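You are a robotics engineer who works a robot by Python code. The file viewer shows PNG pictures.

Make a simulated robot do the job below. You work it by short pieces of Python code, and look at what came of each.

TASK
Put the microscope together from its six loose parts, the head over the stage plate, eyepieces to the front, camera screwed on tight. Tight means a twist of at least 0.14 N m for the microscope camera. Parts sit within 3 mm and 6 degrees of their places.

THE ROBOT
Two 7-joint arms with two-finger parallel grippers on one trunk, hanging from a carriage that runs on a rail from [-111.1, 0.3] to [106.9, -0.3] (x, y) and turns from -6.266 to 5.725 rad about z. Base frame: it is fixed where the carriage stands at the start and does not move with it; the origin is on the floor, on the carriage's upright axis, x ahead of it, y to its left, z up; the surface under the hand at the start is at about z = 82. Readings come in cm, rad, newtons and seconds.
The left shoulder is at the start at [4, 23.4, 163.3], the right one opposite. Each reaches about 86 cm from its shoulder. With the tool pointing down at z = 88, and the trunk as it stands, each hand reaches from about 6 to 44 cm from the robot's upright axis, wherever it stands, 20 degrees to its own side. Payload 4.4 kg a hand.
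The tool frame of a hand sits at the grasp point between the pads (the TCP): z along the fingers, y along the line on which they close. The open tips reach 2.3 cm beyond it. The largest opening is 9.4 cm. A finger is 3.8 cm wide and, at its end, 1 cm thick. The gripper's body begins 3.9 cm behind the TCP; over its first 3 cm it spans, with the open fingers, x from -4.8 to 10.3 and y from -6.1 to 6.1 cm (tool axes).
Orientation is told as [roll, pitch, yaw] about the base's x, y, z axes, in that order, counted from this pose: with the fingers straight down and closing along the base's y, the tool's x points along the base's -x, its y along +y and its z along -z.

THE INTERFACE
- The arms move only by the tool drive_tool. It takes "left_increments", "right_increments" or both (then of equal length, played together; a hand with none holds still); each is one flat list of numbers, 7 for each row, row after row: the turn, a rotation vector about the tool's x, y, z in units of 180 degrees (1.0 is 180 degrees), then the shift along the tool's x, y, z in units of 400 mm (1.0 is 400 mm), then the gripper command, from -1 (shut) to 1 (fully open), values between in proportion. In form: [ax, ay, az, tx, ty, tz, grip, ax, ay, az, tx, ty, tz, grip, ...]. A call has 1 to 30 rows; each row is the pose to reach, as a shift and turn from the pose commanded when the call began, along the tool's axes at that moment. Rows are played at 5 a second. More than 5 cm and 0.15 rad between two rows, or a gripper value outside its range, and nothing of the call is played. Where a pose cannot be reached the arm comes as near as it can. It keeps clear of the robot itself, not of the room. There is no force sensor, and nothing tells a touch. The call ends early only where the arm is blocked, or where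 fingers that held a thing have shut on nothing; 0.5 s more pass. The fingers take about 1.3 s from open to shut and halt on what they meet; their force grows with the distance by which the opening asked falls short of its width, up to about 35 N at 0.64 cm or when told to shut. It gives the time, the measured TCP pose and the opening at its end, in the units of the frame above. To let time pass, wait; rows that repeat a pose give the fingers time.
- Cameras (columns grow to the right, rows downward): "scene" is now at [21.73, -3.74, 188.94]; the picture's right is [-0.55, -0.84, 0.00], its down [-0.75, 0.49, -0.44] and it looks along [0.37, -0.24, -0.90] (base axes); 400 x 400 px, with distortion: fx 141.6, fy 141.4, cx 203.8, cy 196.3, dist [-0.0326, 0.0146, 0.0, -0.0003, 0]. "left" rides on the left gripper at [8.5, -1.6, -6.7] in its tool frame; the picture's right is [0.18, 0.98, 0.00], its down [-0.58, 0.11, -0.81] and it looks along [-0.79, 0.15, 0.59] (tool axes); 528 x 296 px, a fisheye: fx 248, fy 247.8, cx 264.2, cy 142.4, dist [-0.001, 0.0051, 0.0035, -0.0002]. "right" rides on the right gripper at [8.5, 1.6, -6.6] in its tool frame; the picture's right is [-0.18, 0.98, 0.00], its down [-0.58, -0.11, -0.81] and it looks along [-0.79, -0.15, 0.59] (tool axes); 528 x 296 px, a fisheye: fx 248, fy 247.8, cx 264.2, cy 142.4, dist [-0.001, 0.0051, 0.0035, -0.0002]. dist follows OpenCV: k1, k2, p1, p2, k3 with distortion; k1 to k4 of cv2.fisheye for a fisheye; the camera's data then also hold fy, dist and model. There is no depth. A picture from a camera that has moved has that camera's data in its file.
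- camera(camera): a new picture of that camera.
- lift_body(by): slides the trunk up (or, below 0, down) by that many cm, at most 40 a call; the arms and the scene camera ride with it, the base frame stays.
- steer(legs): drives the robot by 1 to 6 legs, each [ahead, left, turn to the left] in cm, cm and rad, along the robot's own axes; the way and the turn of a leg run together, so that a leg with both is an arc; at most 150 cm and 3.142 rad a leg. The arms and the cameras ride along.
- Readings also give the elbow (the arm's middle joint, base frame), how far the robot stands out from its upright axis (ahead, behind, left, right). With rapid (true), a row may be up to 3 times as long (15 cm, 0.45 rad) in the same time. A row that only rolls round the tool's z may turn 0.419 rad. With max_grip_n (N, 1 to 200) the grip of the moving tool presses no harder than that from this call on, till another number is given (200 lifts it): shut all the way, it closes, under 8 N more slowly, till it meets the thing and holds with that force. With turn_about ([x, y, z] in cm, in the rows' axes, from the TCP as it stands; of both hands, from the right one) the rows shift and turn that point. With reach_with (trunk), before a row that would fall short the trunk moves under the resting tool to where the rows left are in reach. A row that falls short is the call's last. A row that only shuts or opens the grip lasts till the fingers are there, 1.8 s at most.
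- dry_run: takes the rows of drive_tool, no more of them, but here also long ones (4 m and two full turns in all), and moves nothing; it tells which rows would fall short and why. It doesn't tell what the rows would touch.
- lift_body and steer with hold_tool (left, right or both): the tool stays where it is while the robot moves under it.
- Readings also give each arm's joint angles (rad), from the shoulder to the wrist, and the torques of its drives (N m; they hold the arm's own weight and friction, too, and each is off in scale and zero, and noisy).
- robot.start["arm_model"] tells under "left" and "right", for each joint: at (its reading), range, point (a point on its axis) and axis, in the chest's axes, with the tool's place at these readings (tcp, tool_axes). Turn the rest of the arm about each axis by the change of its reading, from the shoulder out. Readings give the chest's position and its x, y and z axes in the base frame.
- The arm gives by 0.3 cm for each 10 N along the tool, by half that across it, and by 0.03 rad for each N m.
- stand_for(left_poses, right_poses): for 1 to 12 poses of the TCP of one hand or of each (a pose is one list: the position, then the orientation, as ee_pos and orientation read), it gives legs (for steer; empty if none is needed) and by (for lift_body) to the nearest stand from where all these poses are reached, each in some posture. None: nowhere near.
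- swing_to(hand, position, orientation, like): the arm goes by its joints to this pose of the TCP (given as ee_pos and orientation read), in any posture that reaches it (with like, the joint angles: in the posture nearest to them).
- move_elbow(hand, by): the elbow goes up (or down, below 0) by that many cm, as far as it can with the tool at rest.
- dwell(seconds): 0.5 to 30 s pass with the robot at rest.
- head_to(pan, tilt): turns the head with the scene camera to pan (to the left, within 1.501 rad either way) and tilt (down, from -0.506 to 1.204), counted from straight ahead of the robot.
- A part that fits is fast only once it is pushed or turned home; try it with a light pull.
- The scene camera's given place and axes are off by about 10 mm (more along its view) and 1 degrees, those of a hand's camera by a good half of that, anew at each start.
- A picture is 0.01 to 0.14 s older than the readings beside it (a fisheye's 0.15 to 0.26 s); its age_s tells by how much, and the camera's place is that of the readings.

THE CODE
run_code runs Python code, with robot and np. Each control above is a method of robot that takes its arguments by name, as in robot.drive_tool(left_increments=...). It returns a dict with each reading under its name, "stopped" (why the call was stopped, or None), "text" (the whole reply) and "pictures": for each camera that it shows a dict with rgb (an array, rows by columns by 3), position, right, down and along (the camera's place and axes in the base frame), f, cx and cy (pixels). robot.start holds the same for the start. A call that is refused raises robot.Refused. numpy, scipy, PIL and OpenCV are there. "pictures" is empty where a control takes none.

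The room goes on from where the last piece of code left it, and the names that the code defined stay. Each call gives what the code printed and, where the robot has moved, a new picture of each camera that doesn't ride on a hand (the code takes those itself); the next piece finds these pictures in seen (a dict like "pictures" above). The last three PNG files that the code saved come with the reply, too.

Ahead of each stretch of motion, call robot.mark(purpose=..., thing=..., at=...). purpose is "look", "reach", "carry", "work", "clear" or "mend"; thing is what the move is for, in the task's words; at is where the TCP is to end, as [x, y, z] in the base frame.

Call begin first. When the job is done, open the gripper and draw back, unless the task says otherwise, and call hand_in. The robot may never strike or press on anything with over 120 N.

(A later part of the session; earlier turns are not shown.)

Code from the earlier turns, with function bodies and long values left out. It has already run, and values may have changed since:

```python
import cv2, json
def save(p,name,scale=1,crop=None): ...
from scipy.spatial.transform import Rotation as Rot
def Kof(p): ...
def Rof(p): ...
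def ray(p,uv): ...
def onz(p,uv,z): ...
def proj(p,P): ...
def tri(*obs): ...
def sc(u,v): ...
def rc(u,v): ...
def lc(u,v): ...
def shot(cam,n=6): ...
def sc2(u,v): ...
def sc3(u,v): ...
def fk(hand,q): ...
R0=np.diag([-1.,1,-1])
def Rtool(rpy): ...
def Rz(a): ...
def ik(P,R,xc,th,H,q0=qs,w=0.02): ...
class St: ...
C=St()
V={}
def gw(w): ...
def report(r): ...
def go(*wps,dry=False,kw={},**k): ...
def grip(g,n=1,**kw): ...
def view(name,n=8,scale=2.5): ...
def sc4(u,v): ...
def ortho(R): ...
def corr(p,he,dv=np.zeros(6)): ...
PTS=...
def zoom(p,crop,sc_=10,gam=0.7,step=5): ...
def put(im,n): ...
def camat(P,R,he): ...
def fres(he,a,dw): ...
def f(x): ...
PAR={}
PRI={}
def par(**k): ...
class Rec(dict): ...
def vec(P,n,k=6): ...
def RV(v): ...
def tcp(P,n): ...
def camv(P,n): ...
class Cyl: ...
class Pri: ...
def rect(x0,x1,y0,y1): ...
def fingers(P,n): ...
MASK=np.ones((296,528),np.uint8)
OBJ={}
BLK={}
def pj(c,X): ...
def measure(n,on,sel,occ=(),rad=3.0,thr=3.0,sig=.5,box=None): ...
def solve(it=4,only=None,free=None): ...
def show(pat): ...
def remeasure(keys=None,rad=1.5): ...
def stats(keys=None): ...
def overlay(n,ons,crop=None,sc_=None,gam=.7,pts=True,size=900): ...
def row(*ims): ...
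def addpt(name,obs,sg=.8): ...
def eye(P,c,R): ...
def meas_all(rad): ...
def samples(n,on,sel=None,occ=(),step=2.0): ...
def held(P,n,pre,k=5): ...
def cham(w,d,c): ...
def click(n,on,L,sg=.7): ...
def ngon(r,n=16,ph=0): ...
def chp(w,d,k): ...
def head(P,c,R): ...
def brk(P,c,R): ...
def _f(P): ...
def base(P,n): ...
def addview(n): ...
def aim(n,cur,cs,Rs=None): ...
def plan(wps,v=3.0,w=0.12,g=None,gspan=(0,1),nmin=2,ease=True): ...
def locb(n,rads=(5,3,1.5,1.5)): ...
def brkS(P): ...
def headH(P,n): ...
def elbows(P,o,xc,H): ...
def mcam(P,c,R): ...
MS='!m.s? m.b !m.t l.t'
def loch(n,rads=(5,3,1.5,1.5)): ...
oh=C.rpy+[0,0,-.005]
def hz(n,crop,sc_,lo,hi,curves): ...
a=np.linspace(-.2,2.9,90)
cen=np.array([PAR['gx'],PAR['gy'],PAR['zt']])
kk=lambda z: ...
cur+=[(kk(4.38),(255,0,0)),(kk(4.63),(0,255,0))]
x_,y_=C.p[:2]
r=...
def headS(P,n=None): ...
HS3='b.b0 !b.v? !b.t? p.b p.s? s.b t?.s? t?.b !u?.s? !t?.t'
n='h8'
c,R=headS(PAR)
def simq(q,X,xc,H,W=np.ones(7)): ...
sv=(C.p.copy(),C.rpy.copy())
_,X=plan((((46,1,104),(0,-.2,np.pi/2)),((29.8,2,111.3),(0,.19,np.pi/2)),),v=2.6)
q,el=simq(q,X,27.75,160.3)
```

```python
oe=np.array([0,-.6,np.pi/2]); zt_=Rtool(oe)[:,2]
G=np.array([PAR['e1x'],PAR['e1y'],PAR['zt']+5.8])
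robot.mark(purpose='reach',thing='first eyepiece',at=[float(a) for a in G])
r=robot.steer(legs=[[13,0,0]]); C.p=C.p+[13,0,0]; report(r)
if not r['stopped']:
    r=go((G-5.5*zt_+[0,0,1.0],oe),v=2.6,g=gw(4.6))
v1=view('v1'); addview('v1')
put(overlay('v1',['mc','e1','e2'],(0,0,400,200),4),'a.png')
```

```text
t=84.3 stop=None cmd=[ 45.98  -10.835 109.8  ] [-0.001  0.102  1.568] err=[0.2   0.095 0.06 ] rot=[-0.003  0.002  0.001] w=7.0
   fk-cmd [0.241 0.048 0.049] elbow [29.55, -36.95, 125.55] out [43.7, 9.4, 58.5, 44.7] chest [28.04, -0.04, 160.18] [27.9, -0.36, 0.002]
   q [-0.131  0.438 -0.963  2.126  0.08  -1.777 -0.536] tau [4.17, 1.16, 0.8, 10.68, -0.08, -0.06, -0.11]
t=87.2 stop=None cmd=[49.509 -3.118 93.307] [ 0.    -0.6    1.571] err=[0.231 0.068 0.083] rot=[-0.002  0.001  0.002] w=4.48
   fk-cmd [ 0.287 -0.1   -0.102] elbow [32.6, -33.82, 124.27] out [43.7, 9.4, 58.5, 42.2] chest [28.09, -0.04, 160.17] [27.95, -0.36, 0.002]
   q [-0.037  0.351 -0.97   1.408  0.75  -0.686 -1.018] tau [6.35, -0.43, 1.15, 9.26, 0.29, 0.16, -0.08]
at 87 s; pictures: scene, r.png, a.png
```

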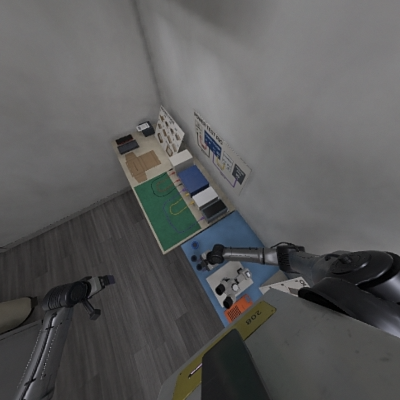

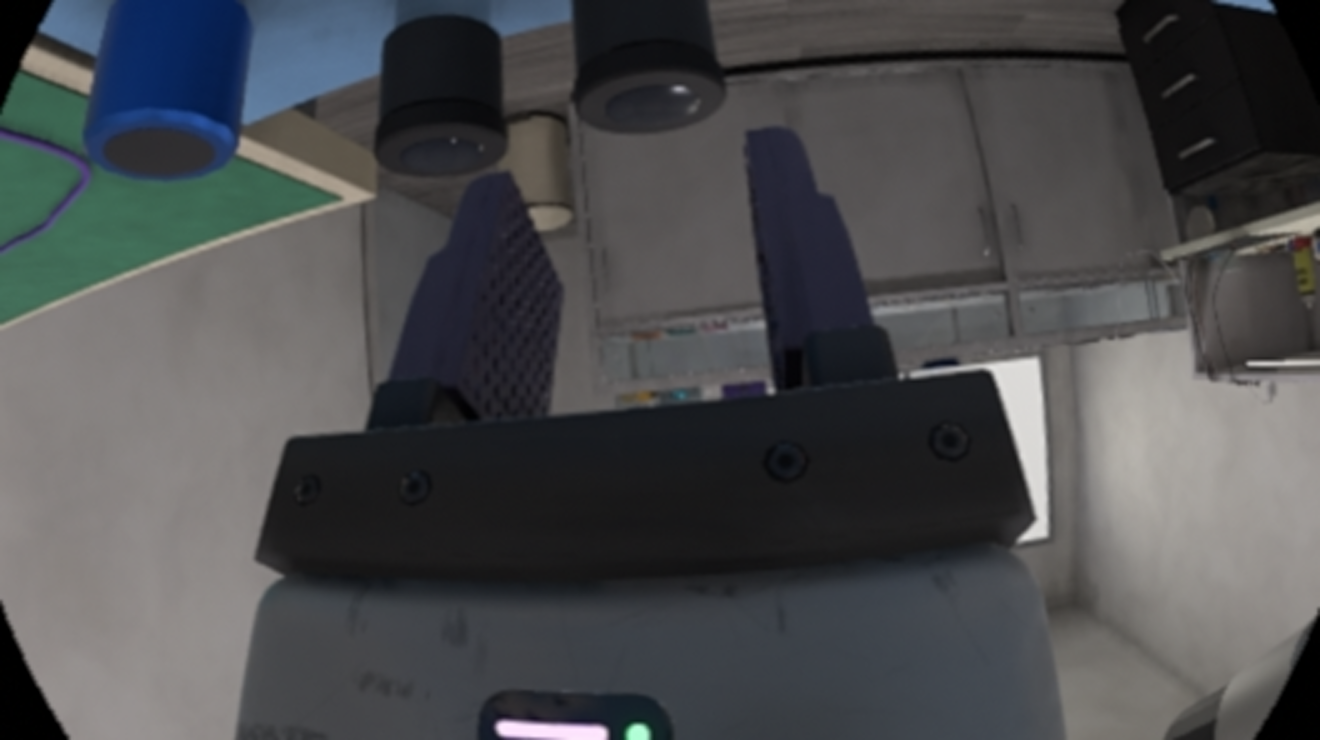

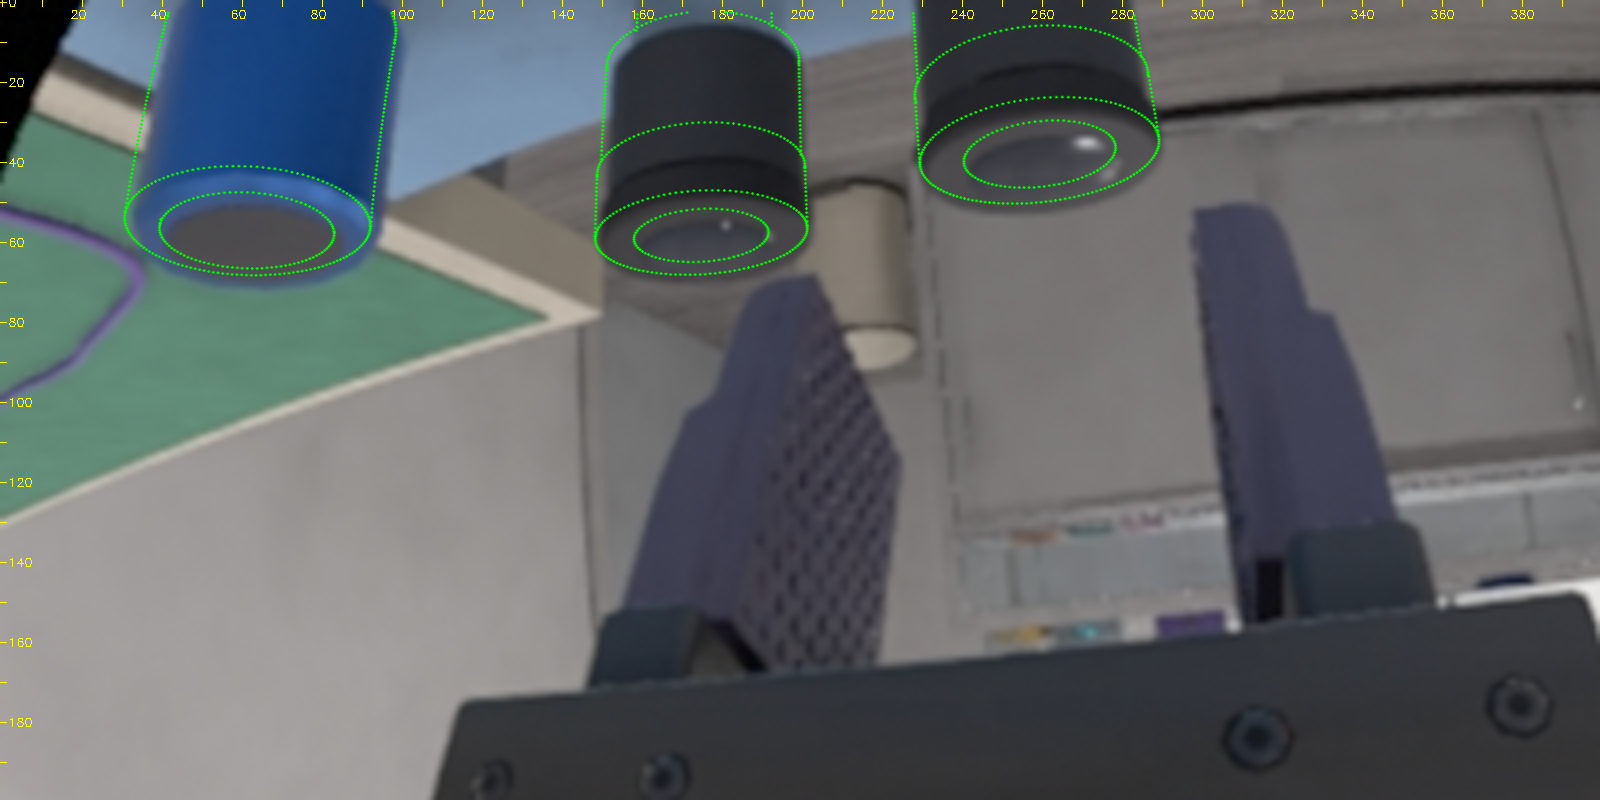

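```python
par(eh2=(5.12,.03))
PTS['gm']['v1']=(345,199);PTS['b2']['v1']=(378,196)
for k in ['gm','b2']: addpt(k,{a:rc(*b) for a,b in PTS[k].items()},.8)
ES='m.b !m.s? !c.t !c.s?'
n='v1'
for rad in (5,3,1.5,1.5):
    measure(n,'mc',MS,rad=rad,thr=3);measure(n,'e2',ES,occ=['e1'],rad=rad,thr=3);measure(n,'e1',ES,rad=rad,thr=3)
    solve(3,only=None if rad<2 else [k for k in BLK if k[0]==n],free=None if rad<2 else f'v{n}_*')
stats([k for k in BLK if k[0]==n]); show('vv1_* zt he? e* m*'); print(tcp(PAR,n)[0])
G=np.array([PAR['e1x'],PAR['e1y'],PAR['zt']+5.85])
p,o=aim(n,tcp(PAR,n),G,Rtool(oe)); print(G,p,o)
r=go((p,o),v=1.6)
v2=view('v2'); addview('v2')
put(overlay('v2',['mc','e1','e2'],(0,0,400,200),4),'a.png')
```

```text
{'v1/mc': (143, 0.81), 'v1/e2': (92, 0.31), 'v1/e1': (71, 0.33)}
he0=-0.073(0.042)  he1=0.340(0.015)  he2=-1.038(0.095)  he3=-0.006(0.000)  he4=0.001(0.001)  he5=0.004(0.001)  zt=82.034(0.098)  e1x=49.502(0.053)  e1y=-0.022(0.035)  e2x=55.568(0.058)  e2y=0.309(0.039)  eh=5.886(0.022)  er=1.890(0.005)  er2=1.813(0.004)  eh1=2.332(0.023)  eh2=5.120(0.030)  er0=1.300(2.000)  erl=1.191(0.005)  mx=62.253(0.064)  my=-4.482(0.040)  mr=2.294(0.006)  mh0=1.345(0.026)  mh=5.319(0.023)  mrt=1.649(0.008)  mrn=1.500(2.000)  mdt=0.118(0.010)  vv1_0=-0.002(0.047)  vv1_1=-0.149(0.076)  vv1_2=-0.117(0.040)  vv1_3=-0.000(0.001)  vv1_4=0.001(0.001)  vv1_5=-0.000(0.001)
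[49.738 -3.199 93.273]
[49.502 -0.022 87.884] [49.273  0.059 87.918] [-0.002 -0.602  1.571]
t=89.0 stop=None cmd=[49.273  0.059 87.918] [-0.002 -0.602  1.571] err=[ 0.107  0.071 -0.008] rot=[-0.004  0.002  0.003] w=4.48
   fk-cmd [ 0.243  0.126 -0.025] elbow [34.78, -28.5, 123.07] out [43.7, 9.4, 58.5, 36.8] chest [28.09, -0.04, 160.17] [27.95, -0.36, 0.002]
   q [ 0.026  0.202 -1.025  1.093  0.852 -0.545 -1.161] tau [6.59, -1.96, 0.87, 8.74, 0.23, 0.1, -0.06]
at 89 s; pictures: scene, r.png, a.png
```

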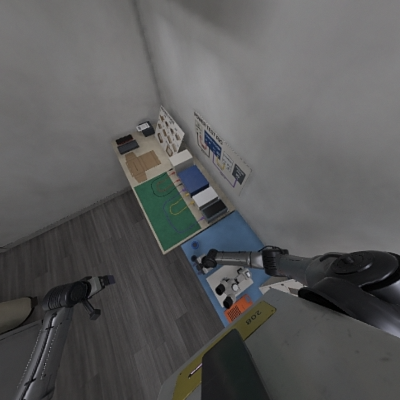

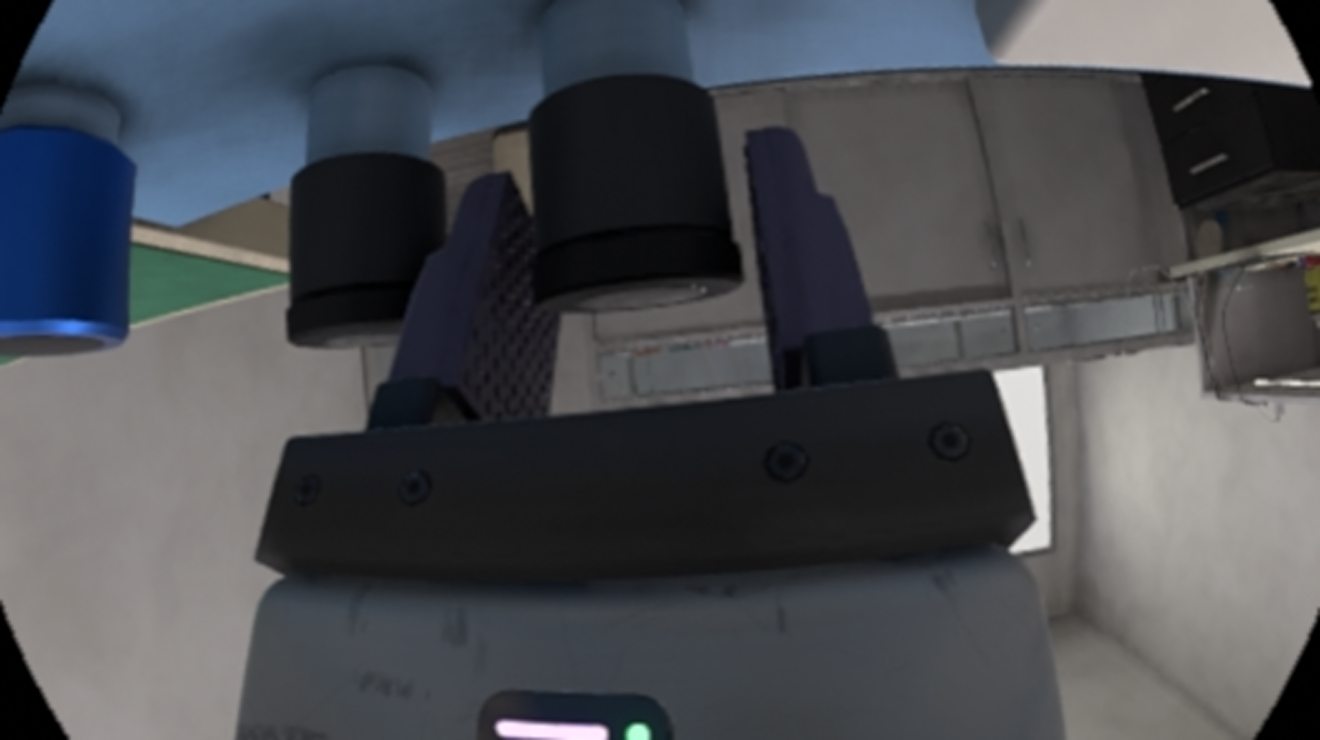

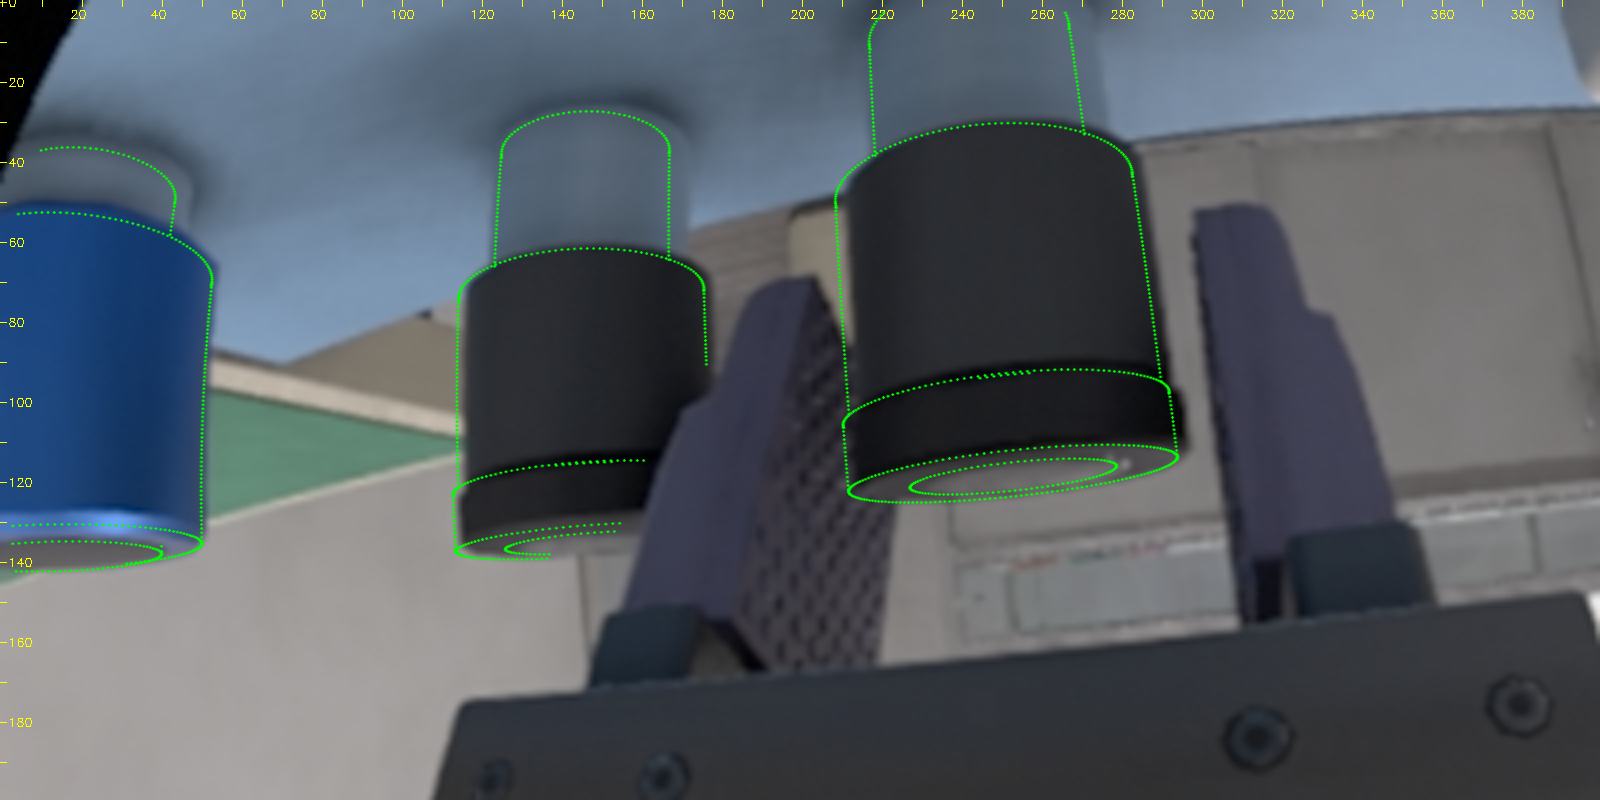

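```python
n='v2'; par(er0=1.45,mrn=1.65); PAR['mh0']=1.25
for rad in (4,2.5,1.5,1.5):
    measure(n,'mc','!m.s? m.b !m.t n.b n.s?',rad=rad,thr=2.5);measure(n,'e2',ES+' n.s? n.b',occ=['e1'],rad=rad,thr=2);measure(n,'e1',ES+' n.s?',rad=rad,thr=2)
    solve(3,only=None if rad<2 else [k for k in BLK if k[0]==n],free=None if rad<2 else f'v{n}_*')
stats([k for k in BLK if k[0]==n]); show('vv2_* zt he? e* m*'); print(tcp(PAR,n)[0])
r=grip(-1,max_grip_n=22)
v3=view('v3'); addview('v3')
Rq=RV([0,.6,0])
def mkheld(pre,n,c):
    t,R=tcp(PAR,n); d=R.T@(np.array(c)-t); d[1]=0
    for i in range(3): par(**{f'{pre}{i}':(d[i],.15)})
    par(**{f'{pre}3':(0,.04),f'{pre}4':(0,.04)})
def eyeH(P,n,pre):
    t,R=tcp(P,n); d=vec(P,pre,5); return t+R@d[:3],R@Rq@RV([d[3],d[4],0])@R0
mkheld('ea','v2',[PAR['e1x'],PAR['e1y'],PAR['zt']])
OBJ['eA']=lambda P,n: eye(P,*eyeH(P,n,'ea'))
n='v3'
for rad in (4,2.5,1.5):
    measure(n,'mc','!m.s? m.b !m.t n.b n.s?',rad=rad,thr=2.5);measure(n,'e2',ES+' n.s? n.b',rad=rad,thr=2);measure(n,'eA',ES+' n.s?',rad=rad,thr=2)
    solve(3,only=[k for k in BLK if k[0]==n],free=f'v{n}_* ea?')
stats([k for k in BLK if k[0]==n]); show('ea?'); c,R=eyeH(PAR,n,'ea'); print(c,R[:,2])
put(overlay(n,['mc','eA','e2'],(0,0,400,200),4),'a.png')
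```

```text
{'v2/mc': (91, 0.64), 'v2/e2': (136, 0.33), 'v2/e1': (171, 0.47)}
he0=-0.068(0.040)  he1=0.340(0.015)  he2=-1.026(0.089)  he3=-0.006(0.000)  he4=0.002(0.001)  he5=0.003(0.001)  zt=82.051(0.092)  e1x=49.507(0.050)  e1y=0.006(0.034)  e2x=55.590(0.055)  e2y=0.350(0.037)  eh=5.824(0.013)  er=1.895(0.005)  er2=1.819(0.004)  eh1=2.256(0.010)  eh2=5.120(0.030)  er0=1.489(0.005)  erl=1.193(0.005)  mx=62.246(0.060)  my=-4.459(0.038)  mr=2.297(0.006)  mh0=1.290(0.013)  mh=5.282(0.015)  mrt=1.648(0.007)  mrn=1.709(0.016)  mdt=0.116(0.009)  vv2_0=0.143(0.044)  vv2_1=0.046(0.069)  vv2_2=-0.029(0.038)  vv2_3=-0.002(0.001)  vv2_4=-0.001(0.001)  vv2_5=-0.002(0.001)
[49.523  0.176 87.881]
t=90.0 stop=None cmd=[49.273  0.059 87.918] [-0.002 -0.602  1.571] err=[0.147 0.071 0.012] rot=[-0.004  0.002  0.003] w=3.8
   fk-cmd [0.167 0.125 0.044] elbow [34.74, -28.55, 123.06] out [43.7, 9.4, 58.5, 36.9] chest [27.97, 0.01, 160.19] [27.95, -0.36, 0.002]
   q [ 0.026  0.204 -1.025  1.096  0.852 -0.545 -1.161] tau [7.02, -2.29, 0.61, 8.26, 0.31, 0.13, -0.1]
{'v3/mc': (87, 0.7), 'v3/e2': (138, 0.41), 'v3/eA': (128, 0.56)}
ea0=3.327(0.021)  ea1=0.004(0.008)  ea2=4.769(0.023)  ea3=-0.004(0.002)  ea4=-0.010(0.004)
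[49.457 -0.056 82.09 ] [ 0.005 -0.006  1.   ]
at 90 s; pictures: scene, r.png, a.png
```

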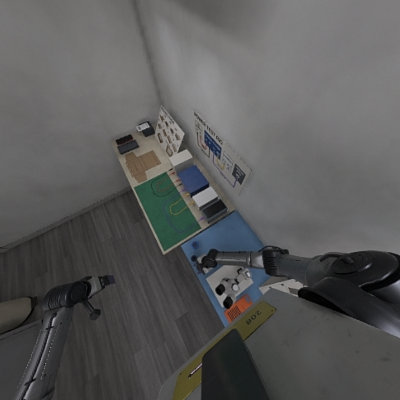

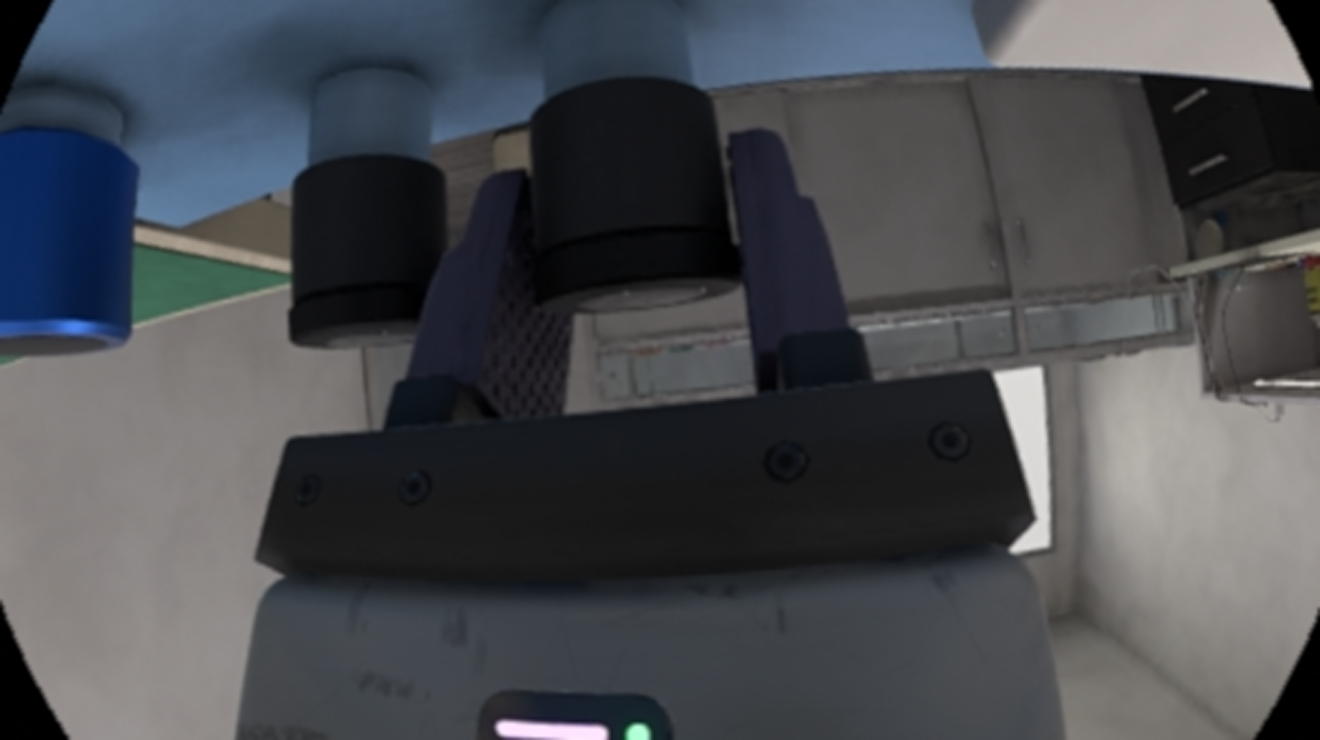

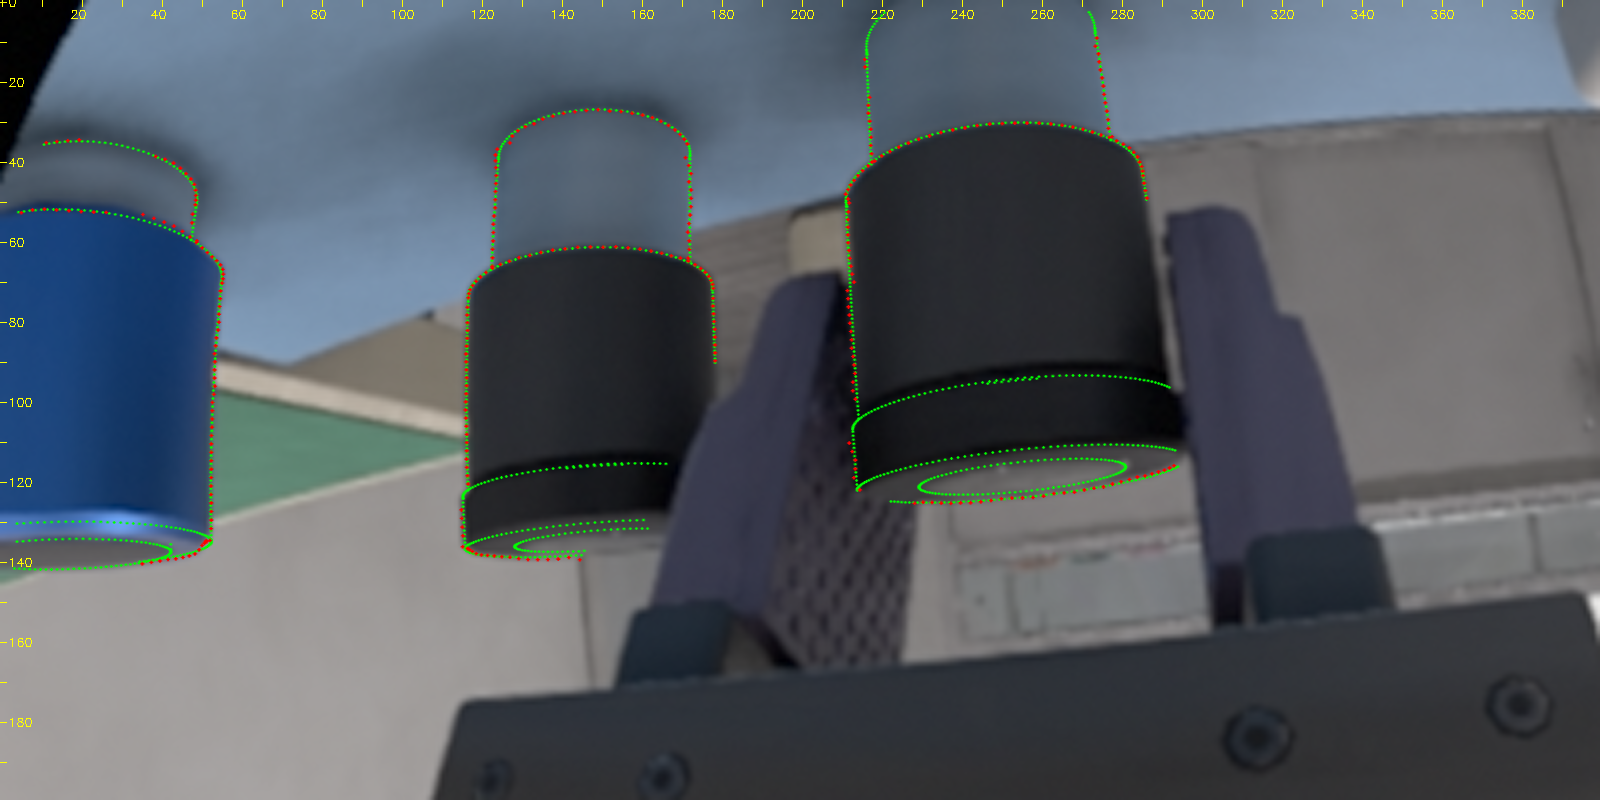

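```python
def tube(k):
    q=head(PAR,*headS(PAR))['t'+k]; return q.c,q.R
def eyeaim(n,pre,k,gap,off=(0,0)):
    m,Rt=tube(k); c,R=eyeH(PAR,n,pre); tR=tcp(PAR,n)[1]
    # keep the closing line square to the tube
    def frame(z,y): x=y-z*(y@z); x/=np.linalg.norm(x); return np.c_[x,np.cross(z,x),z]
    return aim(n,(c,frame(R[:,2],-tR[:,1])),m+Rt@[off[0],off[1],gap],frame(Rt[:,2],Rt[:,0]))
m,Rt=tube('2'); a_=Rt[:,2]; p,o=eyeaim('v3','ea','2',.8); print(m,a_,p,o)
wps=(((49.0,.3,92),(0,-.55,np.pi/2)),((45,2.6,107.5),(0,-.02,np.pi/2)),(p+[6.2,0,0]+1.3*a_,o),(p,o))
q,el=simq(C.last['right_joint angles'],plan(wps,v=2.6)[1],28,160.2); print(q,el[:,1].round(0))
robot.mark(purpose='carry',thing='first eyepiece',at=[float(x) for x in p-3.06*a_])
r=go(*wps,v=2.6)
if r:
    v4=view('v4'); addview('v4')
    put(overlay('v4',['eA','headS','mc','e2','base'],(0,0,400,170),4),'a.png')
```

```text
[ 29.866  -2.865 106.748] [0.009 0.714 0.7  ] [ 29.71    1.974 111.314] [-0.001  0.199  1.567]
[-0.315  0.153 -1.333  1.981 -0.336 -1.94  -0.307] [-29. -30. -31. -31. -30. -30. -29. -27. -26. -26. -25. -24. -24. -25. -25. -26. -26. -26.]
t=93.9 stop=None cmd=[ 29.71    1.974 111.314] [-0.001  0.199  1.567] err=[-0.    -0.054  0.136] rot=[-0.005  0.003  0.002] w=3.8
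   fk-cmd [0.095 0.075 0.034] elbow [21.28, -26.39, 124.27] out [43.7, 13.6, 58.5, 33.1] chest [27.96, 0.01, 160.21] [27.95, -0.36, 0.002]
   q [-0.311  0.152 -1.332  1.981 -0.33  -1.946 -0.305] tau [-5.13, -6.18, -2.84, 10.04, -0.08, -0.13, -0.09]
at 94 s; pictures: scene, r.png, a.png
```

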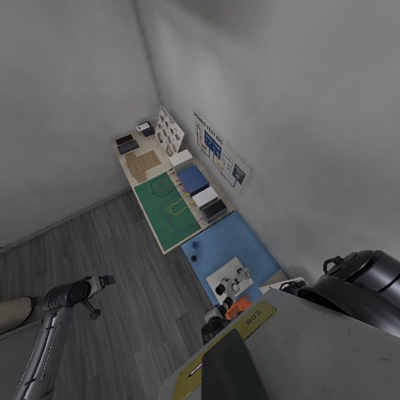

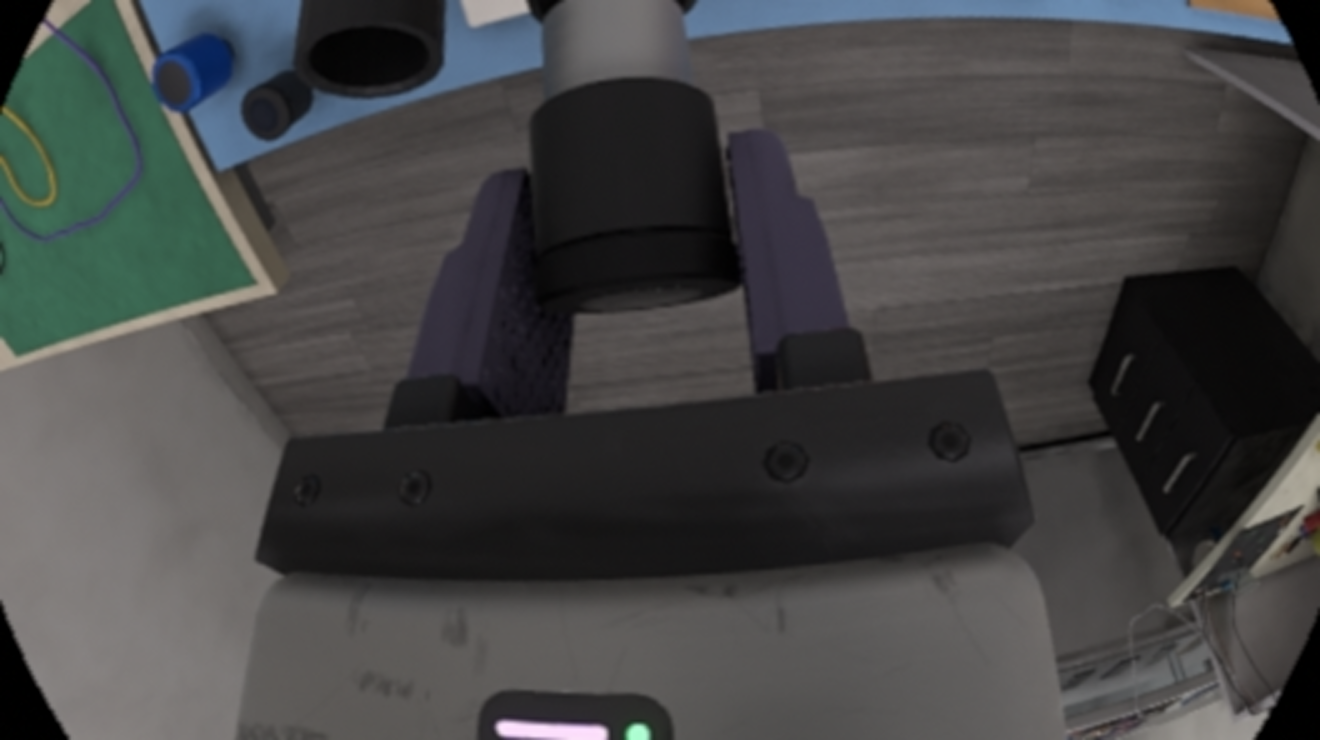

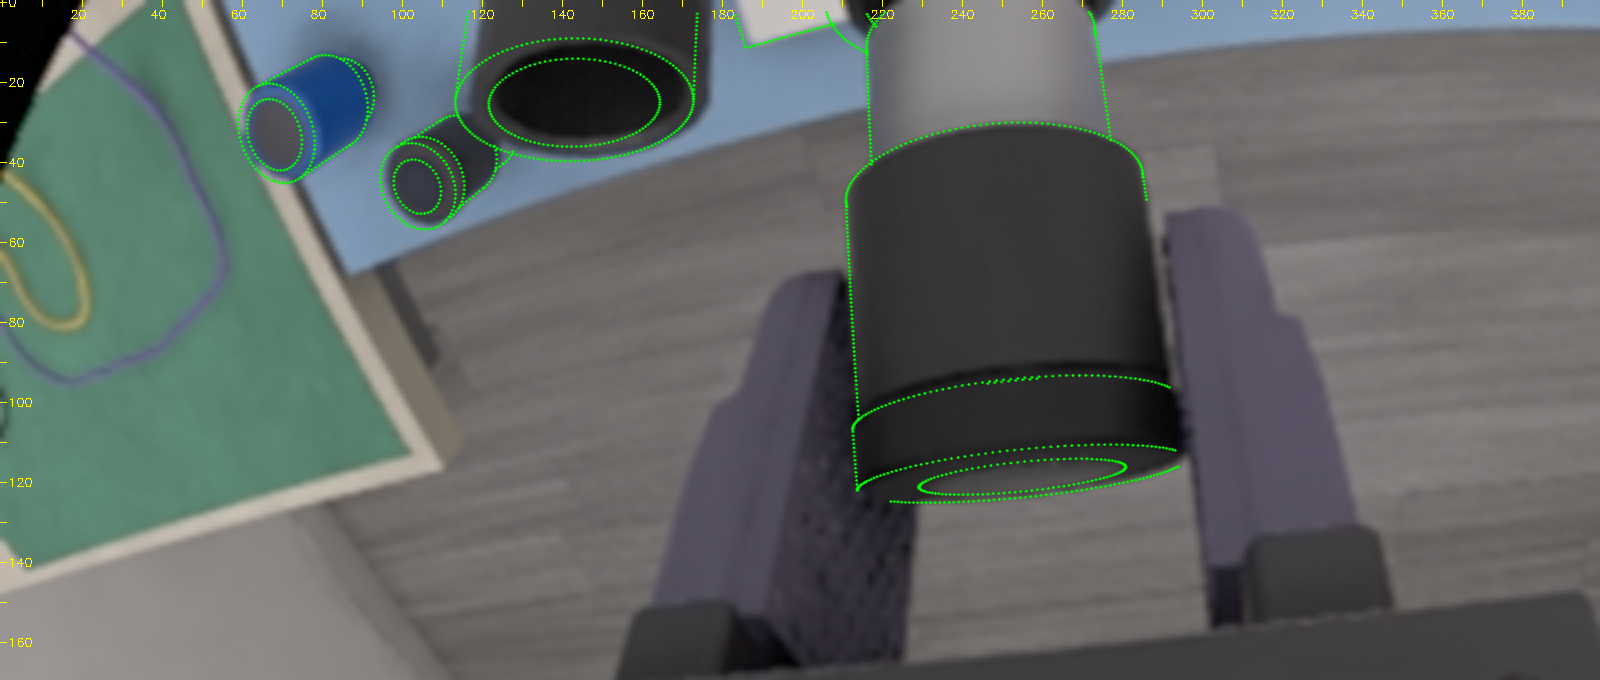

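```python
par(gtri=1.55,eh2=(5.0,.03))
PTS['gm']['v4']=(257,284);PTS['b2']['v4']=(279,292)
for k in ['gm','b2']: addpt(k,{a:rc(*b) for a,b in PTS[k].items()},.8)
MASK[1:3,40:490]=1
def loce(n,pre,on,k,others,rads=(5,3,1.5,1.5),glob=True):
    for rad in rads:
        measure(n,'mc',MS,rad=min(rad,3),thr=3,occ=['headS'])
        for oo in others: measure(n,oo,ES,occ=['headS',on],rad=min(rad,3),thr=4)
        measure(n,'base','b.t?',occ=['headS',on],rad=min(rad,3),thr=5)
        measure(n,'headS','!t?.t t?.s?',occ=[on]+[o for o in others if o!='e2'],rad=rad,thr=6)
        measure(n,on,ES+' n.s?',rad=2,thr=2.5,occ=['headS'])
        solve(3,only=[q for q in BLK if q[0]==n],free=f'v{n}_* {pre}?')
    if glob: solve(3)
    m,Rt=tube(k); c,R=eyeH(PAR,n,pre); stats([q for q in BLK if q[0]==n]); show(f'{pre}? gs[0-5] gt*')
    print('tcp-cmd',tcp(PAR,n)[0]-V[n]['cmd'][0],'tip in tube frame',Rt.T@(c-m),'axis',Rt.T@R[:,2])
    put(overlay(n,[on,'headS','mc','base']+others,(40,0,400,135),4),'a.png')
loce('v4','ea','eA','2',['e2'])
put(row(hz('v4',(110,0,185,45),10,0,70,[]),overlay('v4',['eA','headS'],(200,0,290,45),8)),'b.png')
```

```text
{'v4/mc': (68, 0.7), 'v4/e2': (36, 0.85), 'v4/base': (17, 0.18), 'v4/headS': (69, 0.25), 'v4/eA': (118, 0.64)}
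gtx=3.098(0.007)  gty=5.729(0.027)  gtz=14.146(0.029)  gta=0.778(0.004)  gtr=1.880(0.005)  gtri=1.550(2.000)  gtl=2.909(0.017)  gs0=-0.044(0.027)  gs1=-0.013(0.036)  gs2=0.114(0.047)  gs3=-0.005(0.003)  gs4=0.004(0.003)  gs5=-0.001(0.002)  ea0=3.335(0.040)  ea1=0.002(0.013)  ea2=4.744(0.073)  ea3=-0.002(0.002)  ea4=-0.008(0.004)
tcp-cmd [ 0.217 -0.039  0.195] tip in tube frame [ 0.07  -0.146  0.927] axis [-0.001 -0.003  1.   ]
at 94 s; pictures: a.png, b.png
```

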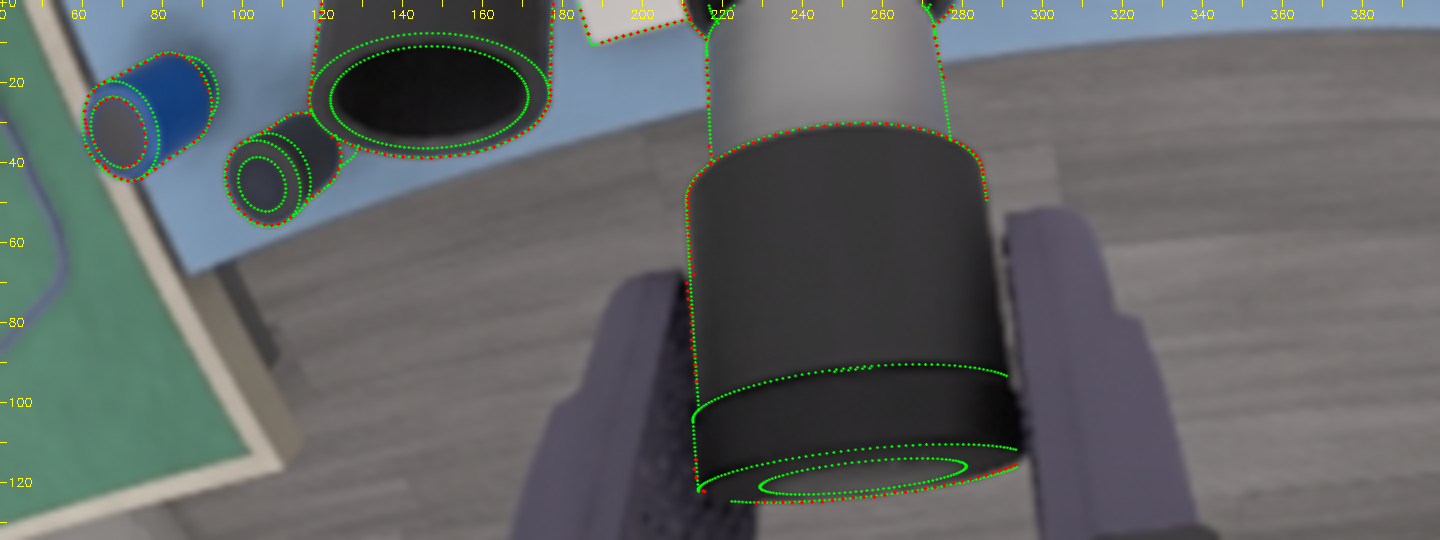

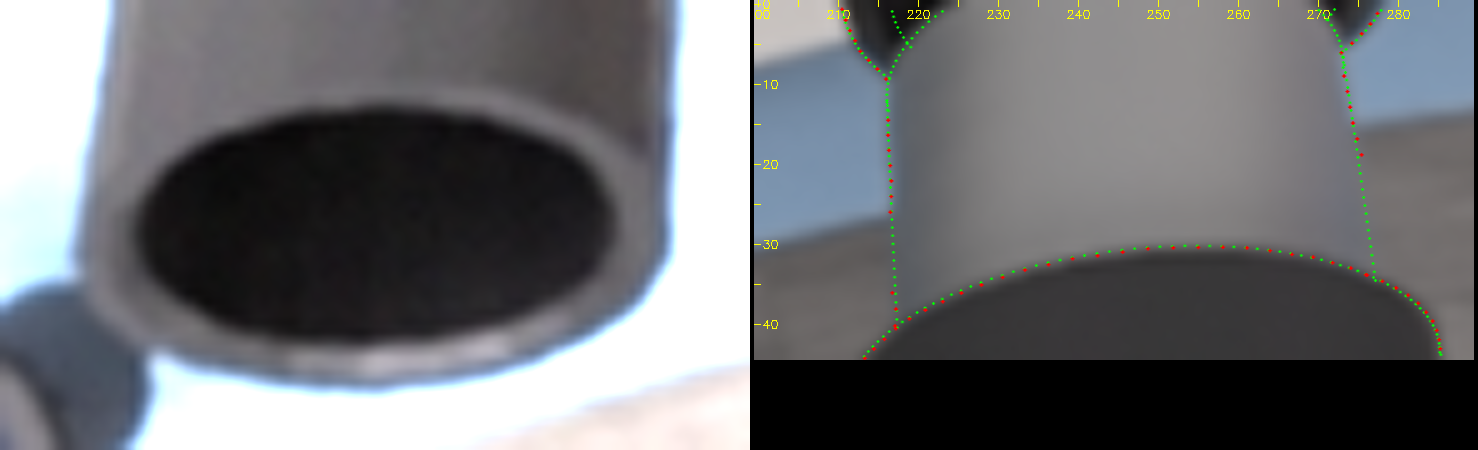

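```python
p,o=eyeaim('v4','ea','2',.2); print(p,o)
r=go((p,o),v=.4)
v5=view('v5'); addview('v5'); loce('v5','ea','eA','2',['e2'],glob=False)
put(overlay('v5',['eA','headS'],(200,0,290,45),10),'b.png')
```

```text
[ 29.641   1.57  110.689] [0.    0.202 1.567]
t=94.8 stop=None cmd=[ 29.641   1.57  110.689] [0.    0.202 1.567] err=[0.159 0.1   0.031] rot=[-0.001  0.003  0.002] w=3.8
   fk-cmd [ 0.192  0.145 -0.012] elbow [21.25, -26.54, 124.51] out [43.7, 13.6, 58.5, 33.5] chest [27.96, 0.0, 160.21] [27.95, -0.36, 0.002]
   q [-0.311  0.162 -1.326  1.97  -0.325 -1.925 -0.3  ] tau [-5.79, -5.03, -2.74, 10.25, -0.05, -0.12, -0.08]
{'v5/mc': (66, 0.71), 'v5/e2': (31, 0.89), 'v5/base': (17, 0.21), 'v5/headS': (82, 0.34), 'v5/eA': (121, 0.56)}
gtx=3.098(0.007)  gty=5.729(0.027)  gtz=14.146(0.029)  gta=0.778(0.004)  gtr=1.880(0.005)  gtri=1.550(2.000)  gtl=2.909(0.017)  gs0=-0.044(0.027)  gs1=-0.013(0.036)  gs2=0.114(0.047)  gs3=-0.005(0.003)  gs4=0.004(0.003)  gs5=-0.001(0.002)  ea0=3.333(0.022)  ea1=0.001(0.009)  ea2=4.748(0.023)  ea3=-0.003(0.002)  ea4=-0.007(0.004)
tcp-cmd [0.177 0.157 0.144] tip in tube frame [-0.035  0.197  0.302] axis [-0.    -0.002  1.   ]
at 95 s; pictures: scene, r.png, a.png, b.png
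```

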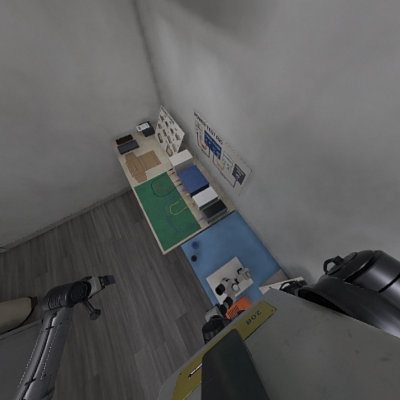

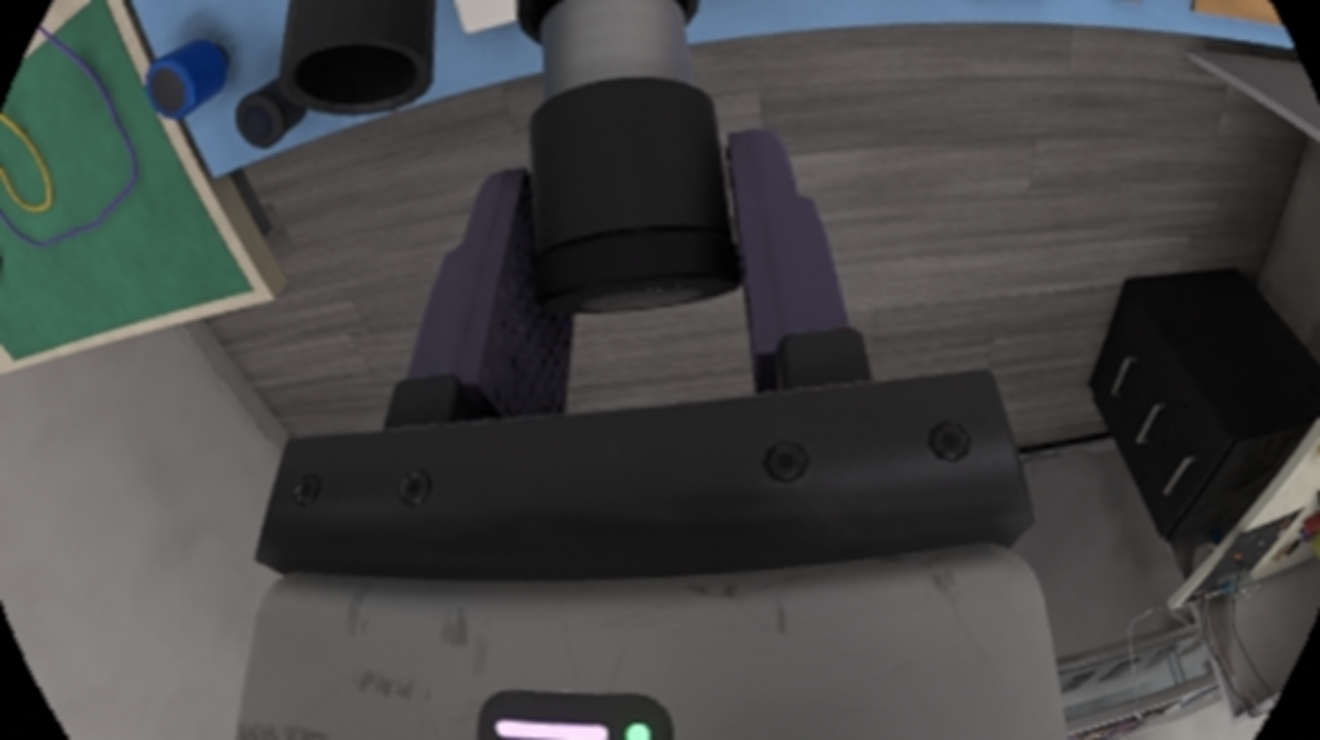

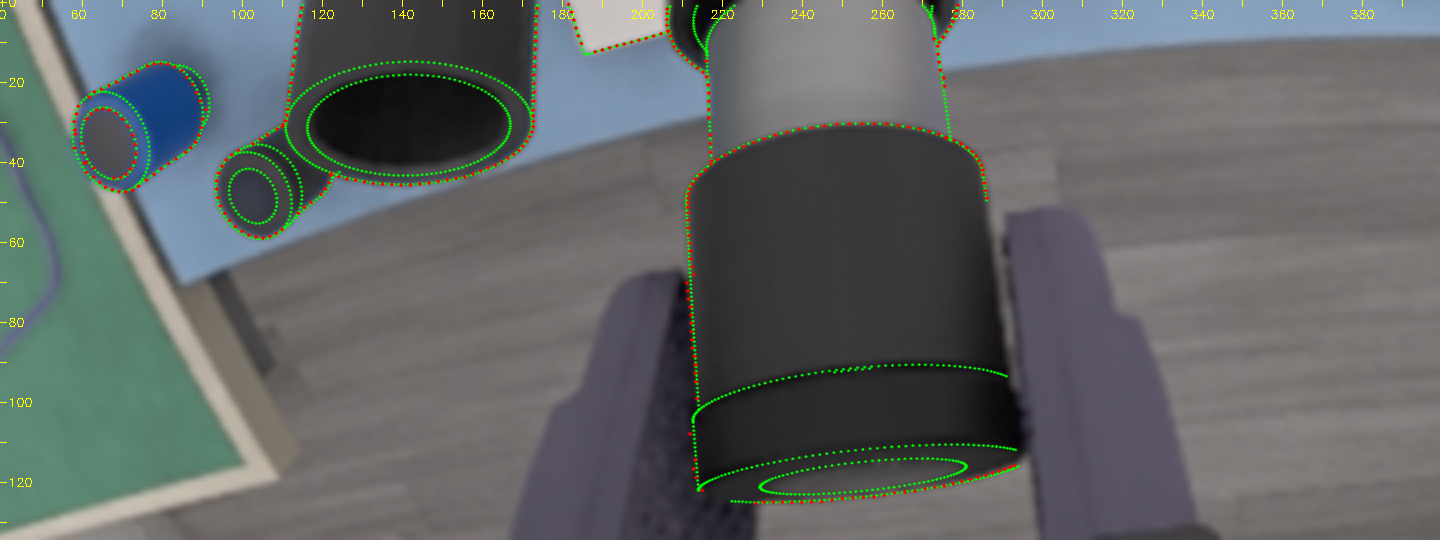

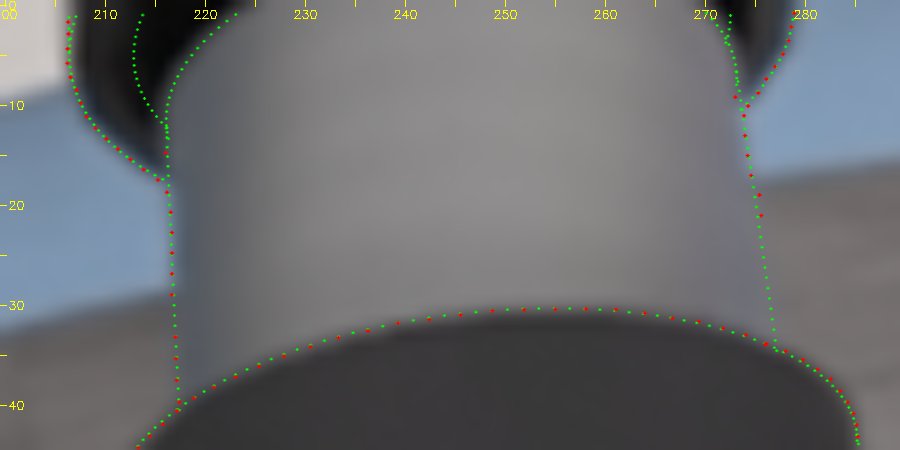

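```python
p,o=eyeaim('v5','ea','2',.12,off=(0,.03)); print(p,o)
r=go((p,C.rpy),v=.4)
v6=view('v6'); addview('v6'); loce('v6','ea','eA','2',['e2'],glob=False)
put(overlay('v6',['eA','headS'],(200,0,290,45),10),'b.png')
```

```text
[ 29.677   1.33  110.673] [0.001 0.204 1.567]
t=95.6 stop=None cmd=[ 29.677   1.33  110.673] [0.    0.202 1.567] err=[0.153 0.12  0.067] rot=[-0.001  0.003  0.002] w=3.8
   fk-cmd [0.23  0.152 0.033] elbow [21.36, -26.7, 124.42] out [43.7, 13.6, 58.5, 33.7] chest [27.97, 0.0, 160.21] [27.95, -0.36, 0.002]
   q [-0.311  0.168 -1.323  1.977 -0.321 -1.925 -0.304] tau [-4.51, -4.93, -2.77, 10.58, -0.06, -0.17, -0.11]
{'v6/mc': (70, 0.78), 'v6/e2': (31, 0.92), 'v6/base': (17, 0.12), 'v6/headS': (91, 0.35), 'v6/eA': (124, 0.59)}
gtx=3.098(0.007)  gty=5.729(0.027)  gtz=14.146(0.029)  gta=0.778(0.004)  gtr=1.880(0.005)  gtri=1.550(2.000)  gtl=2.909(0.017)  gs0=-0.044(0.027)  gs1=-0.013(0.036)  gs2=0.114(0.047)  gs3=-0.005(0.003)  gs4=0.004(0.003)  gs5=-0.001(0.002)  ea0=3.348(0.021)  ea1=0.008(0.008)  ea2=4.731(0.023)  ea3=-0.003(0.002)  ea4=-0.004(0.004)
tcp-cmd [0.146 0.148 0.115] tip in tube frame [-0.036  0.036  0.098] axis [0. 0. 1.]
at 96 s; pictures: scene, r.png, a.png, b.png
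```

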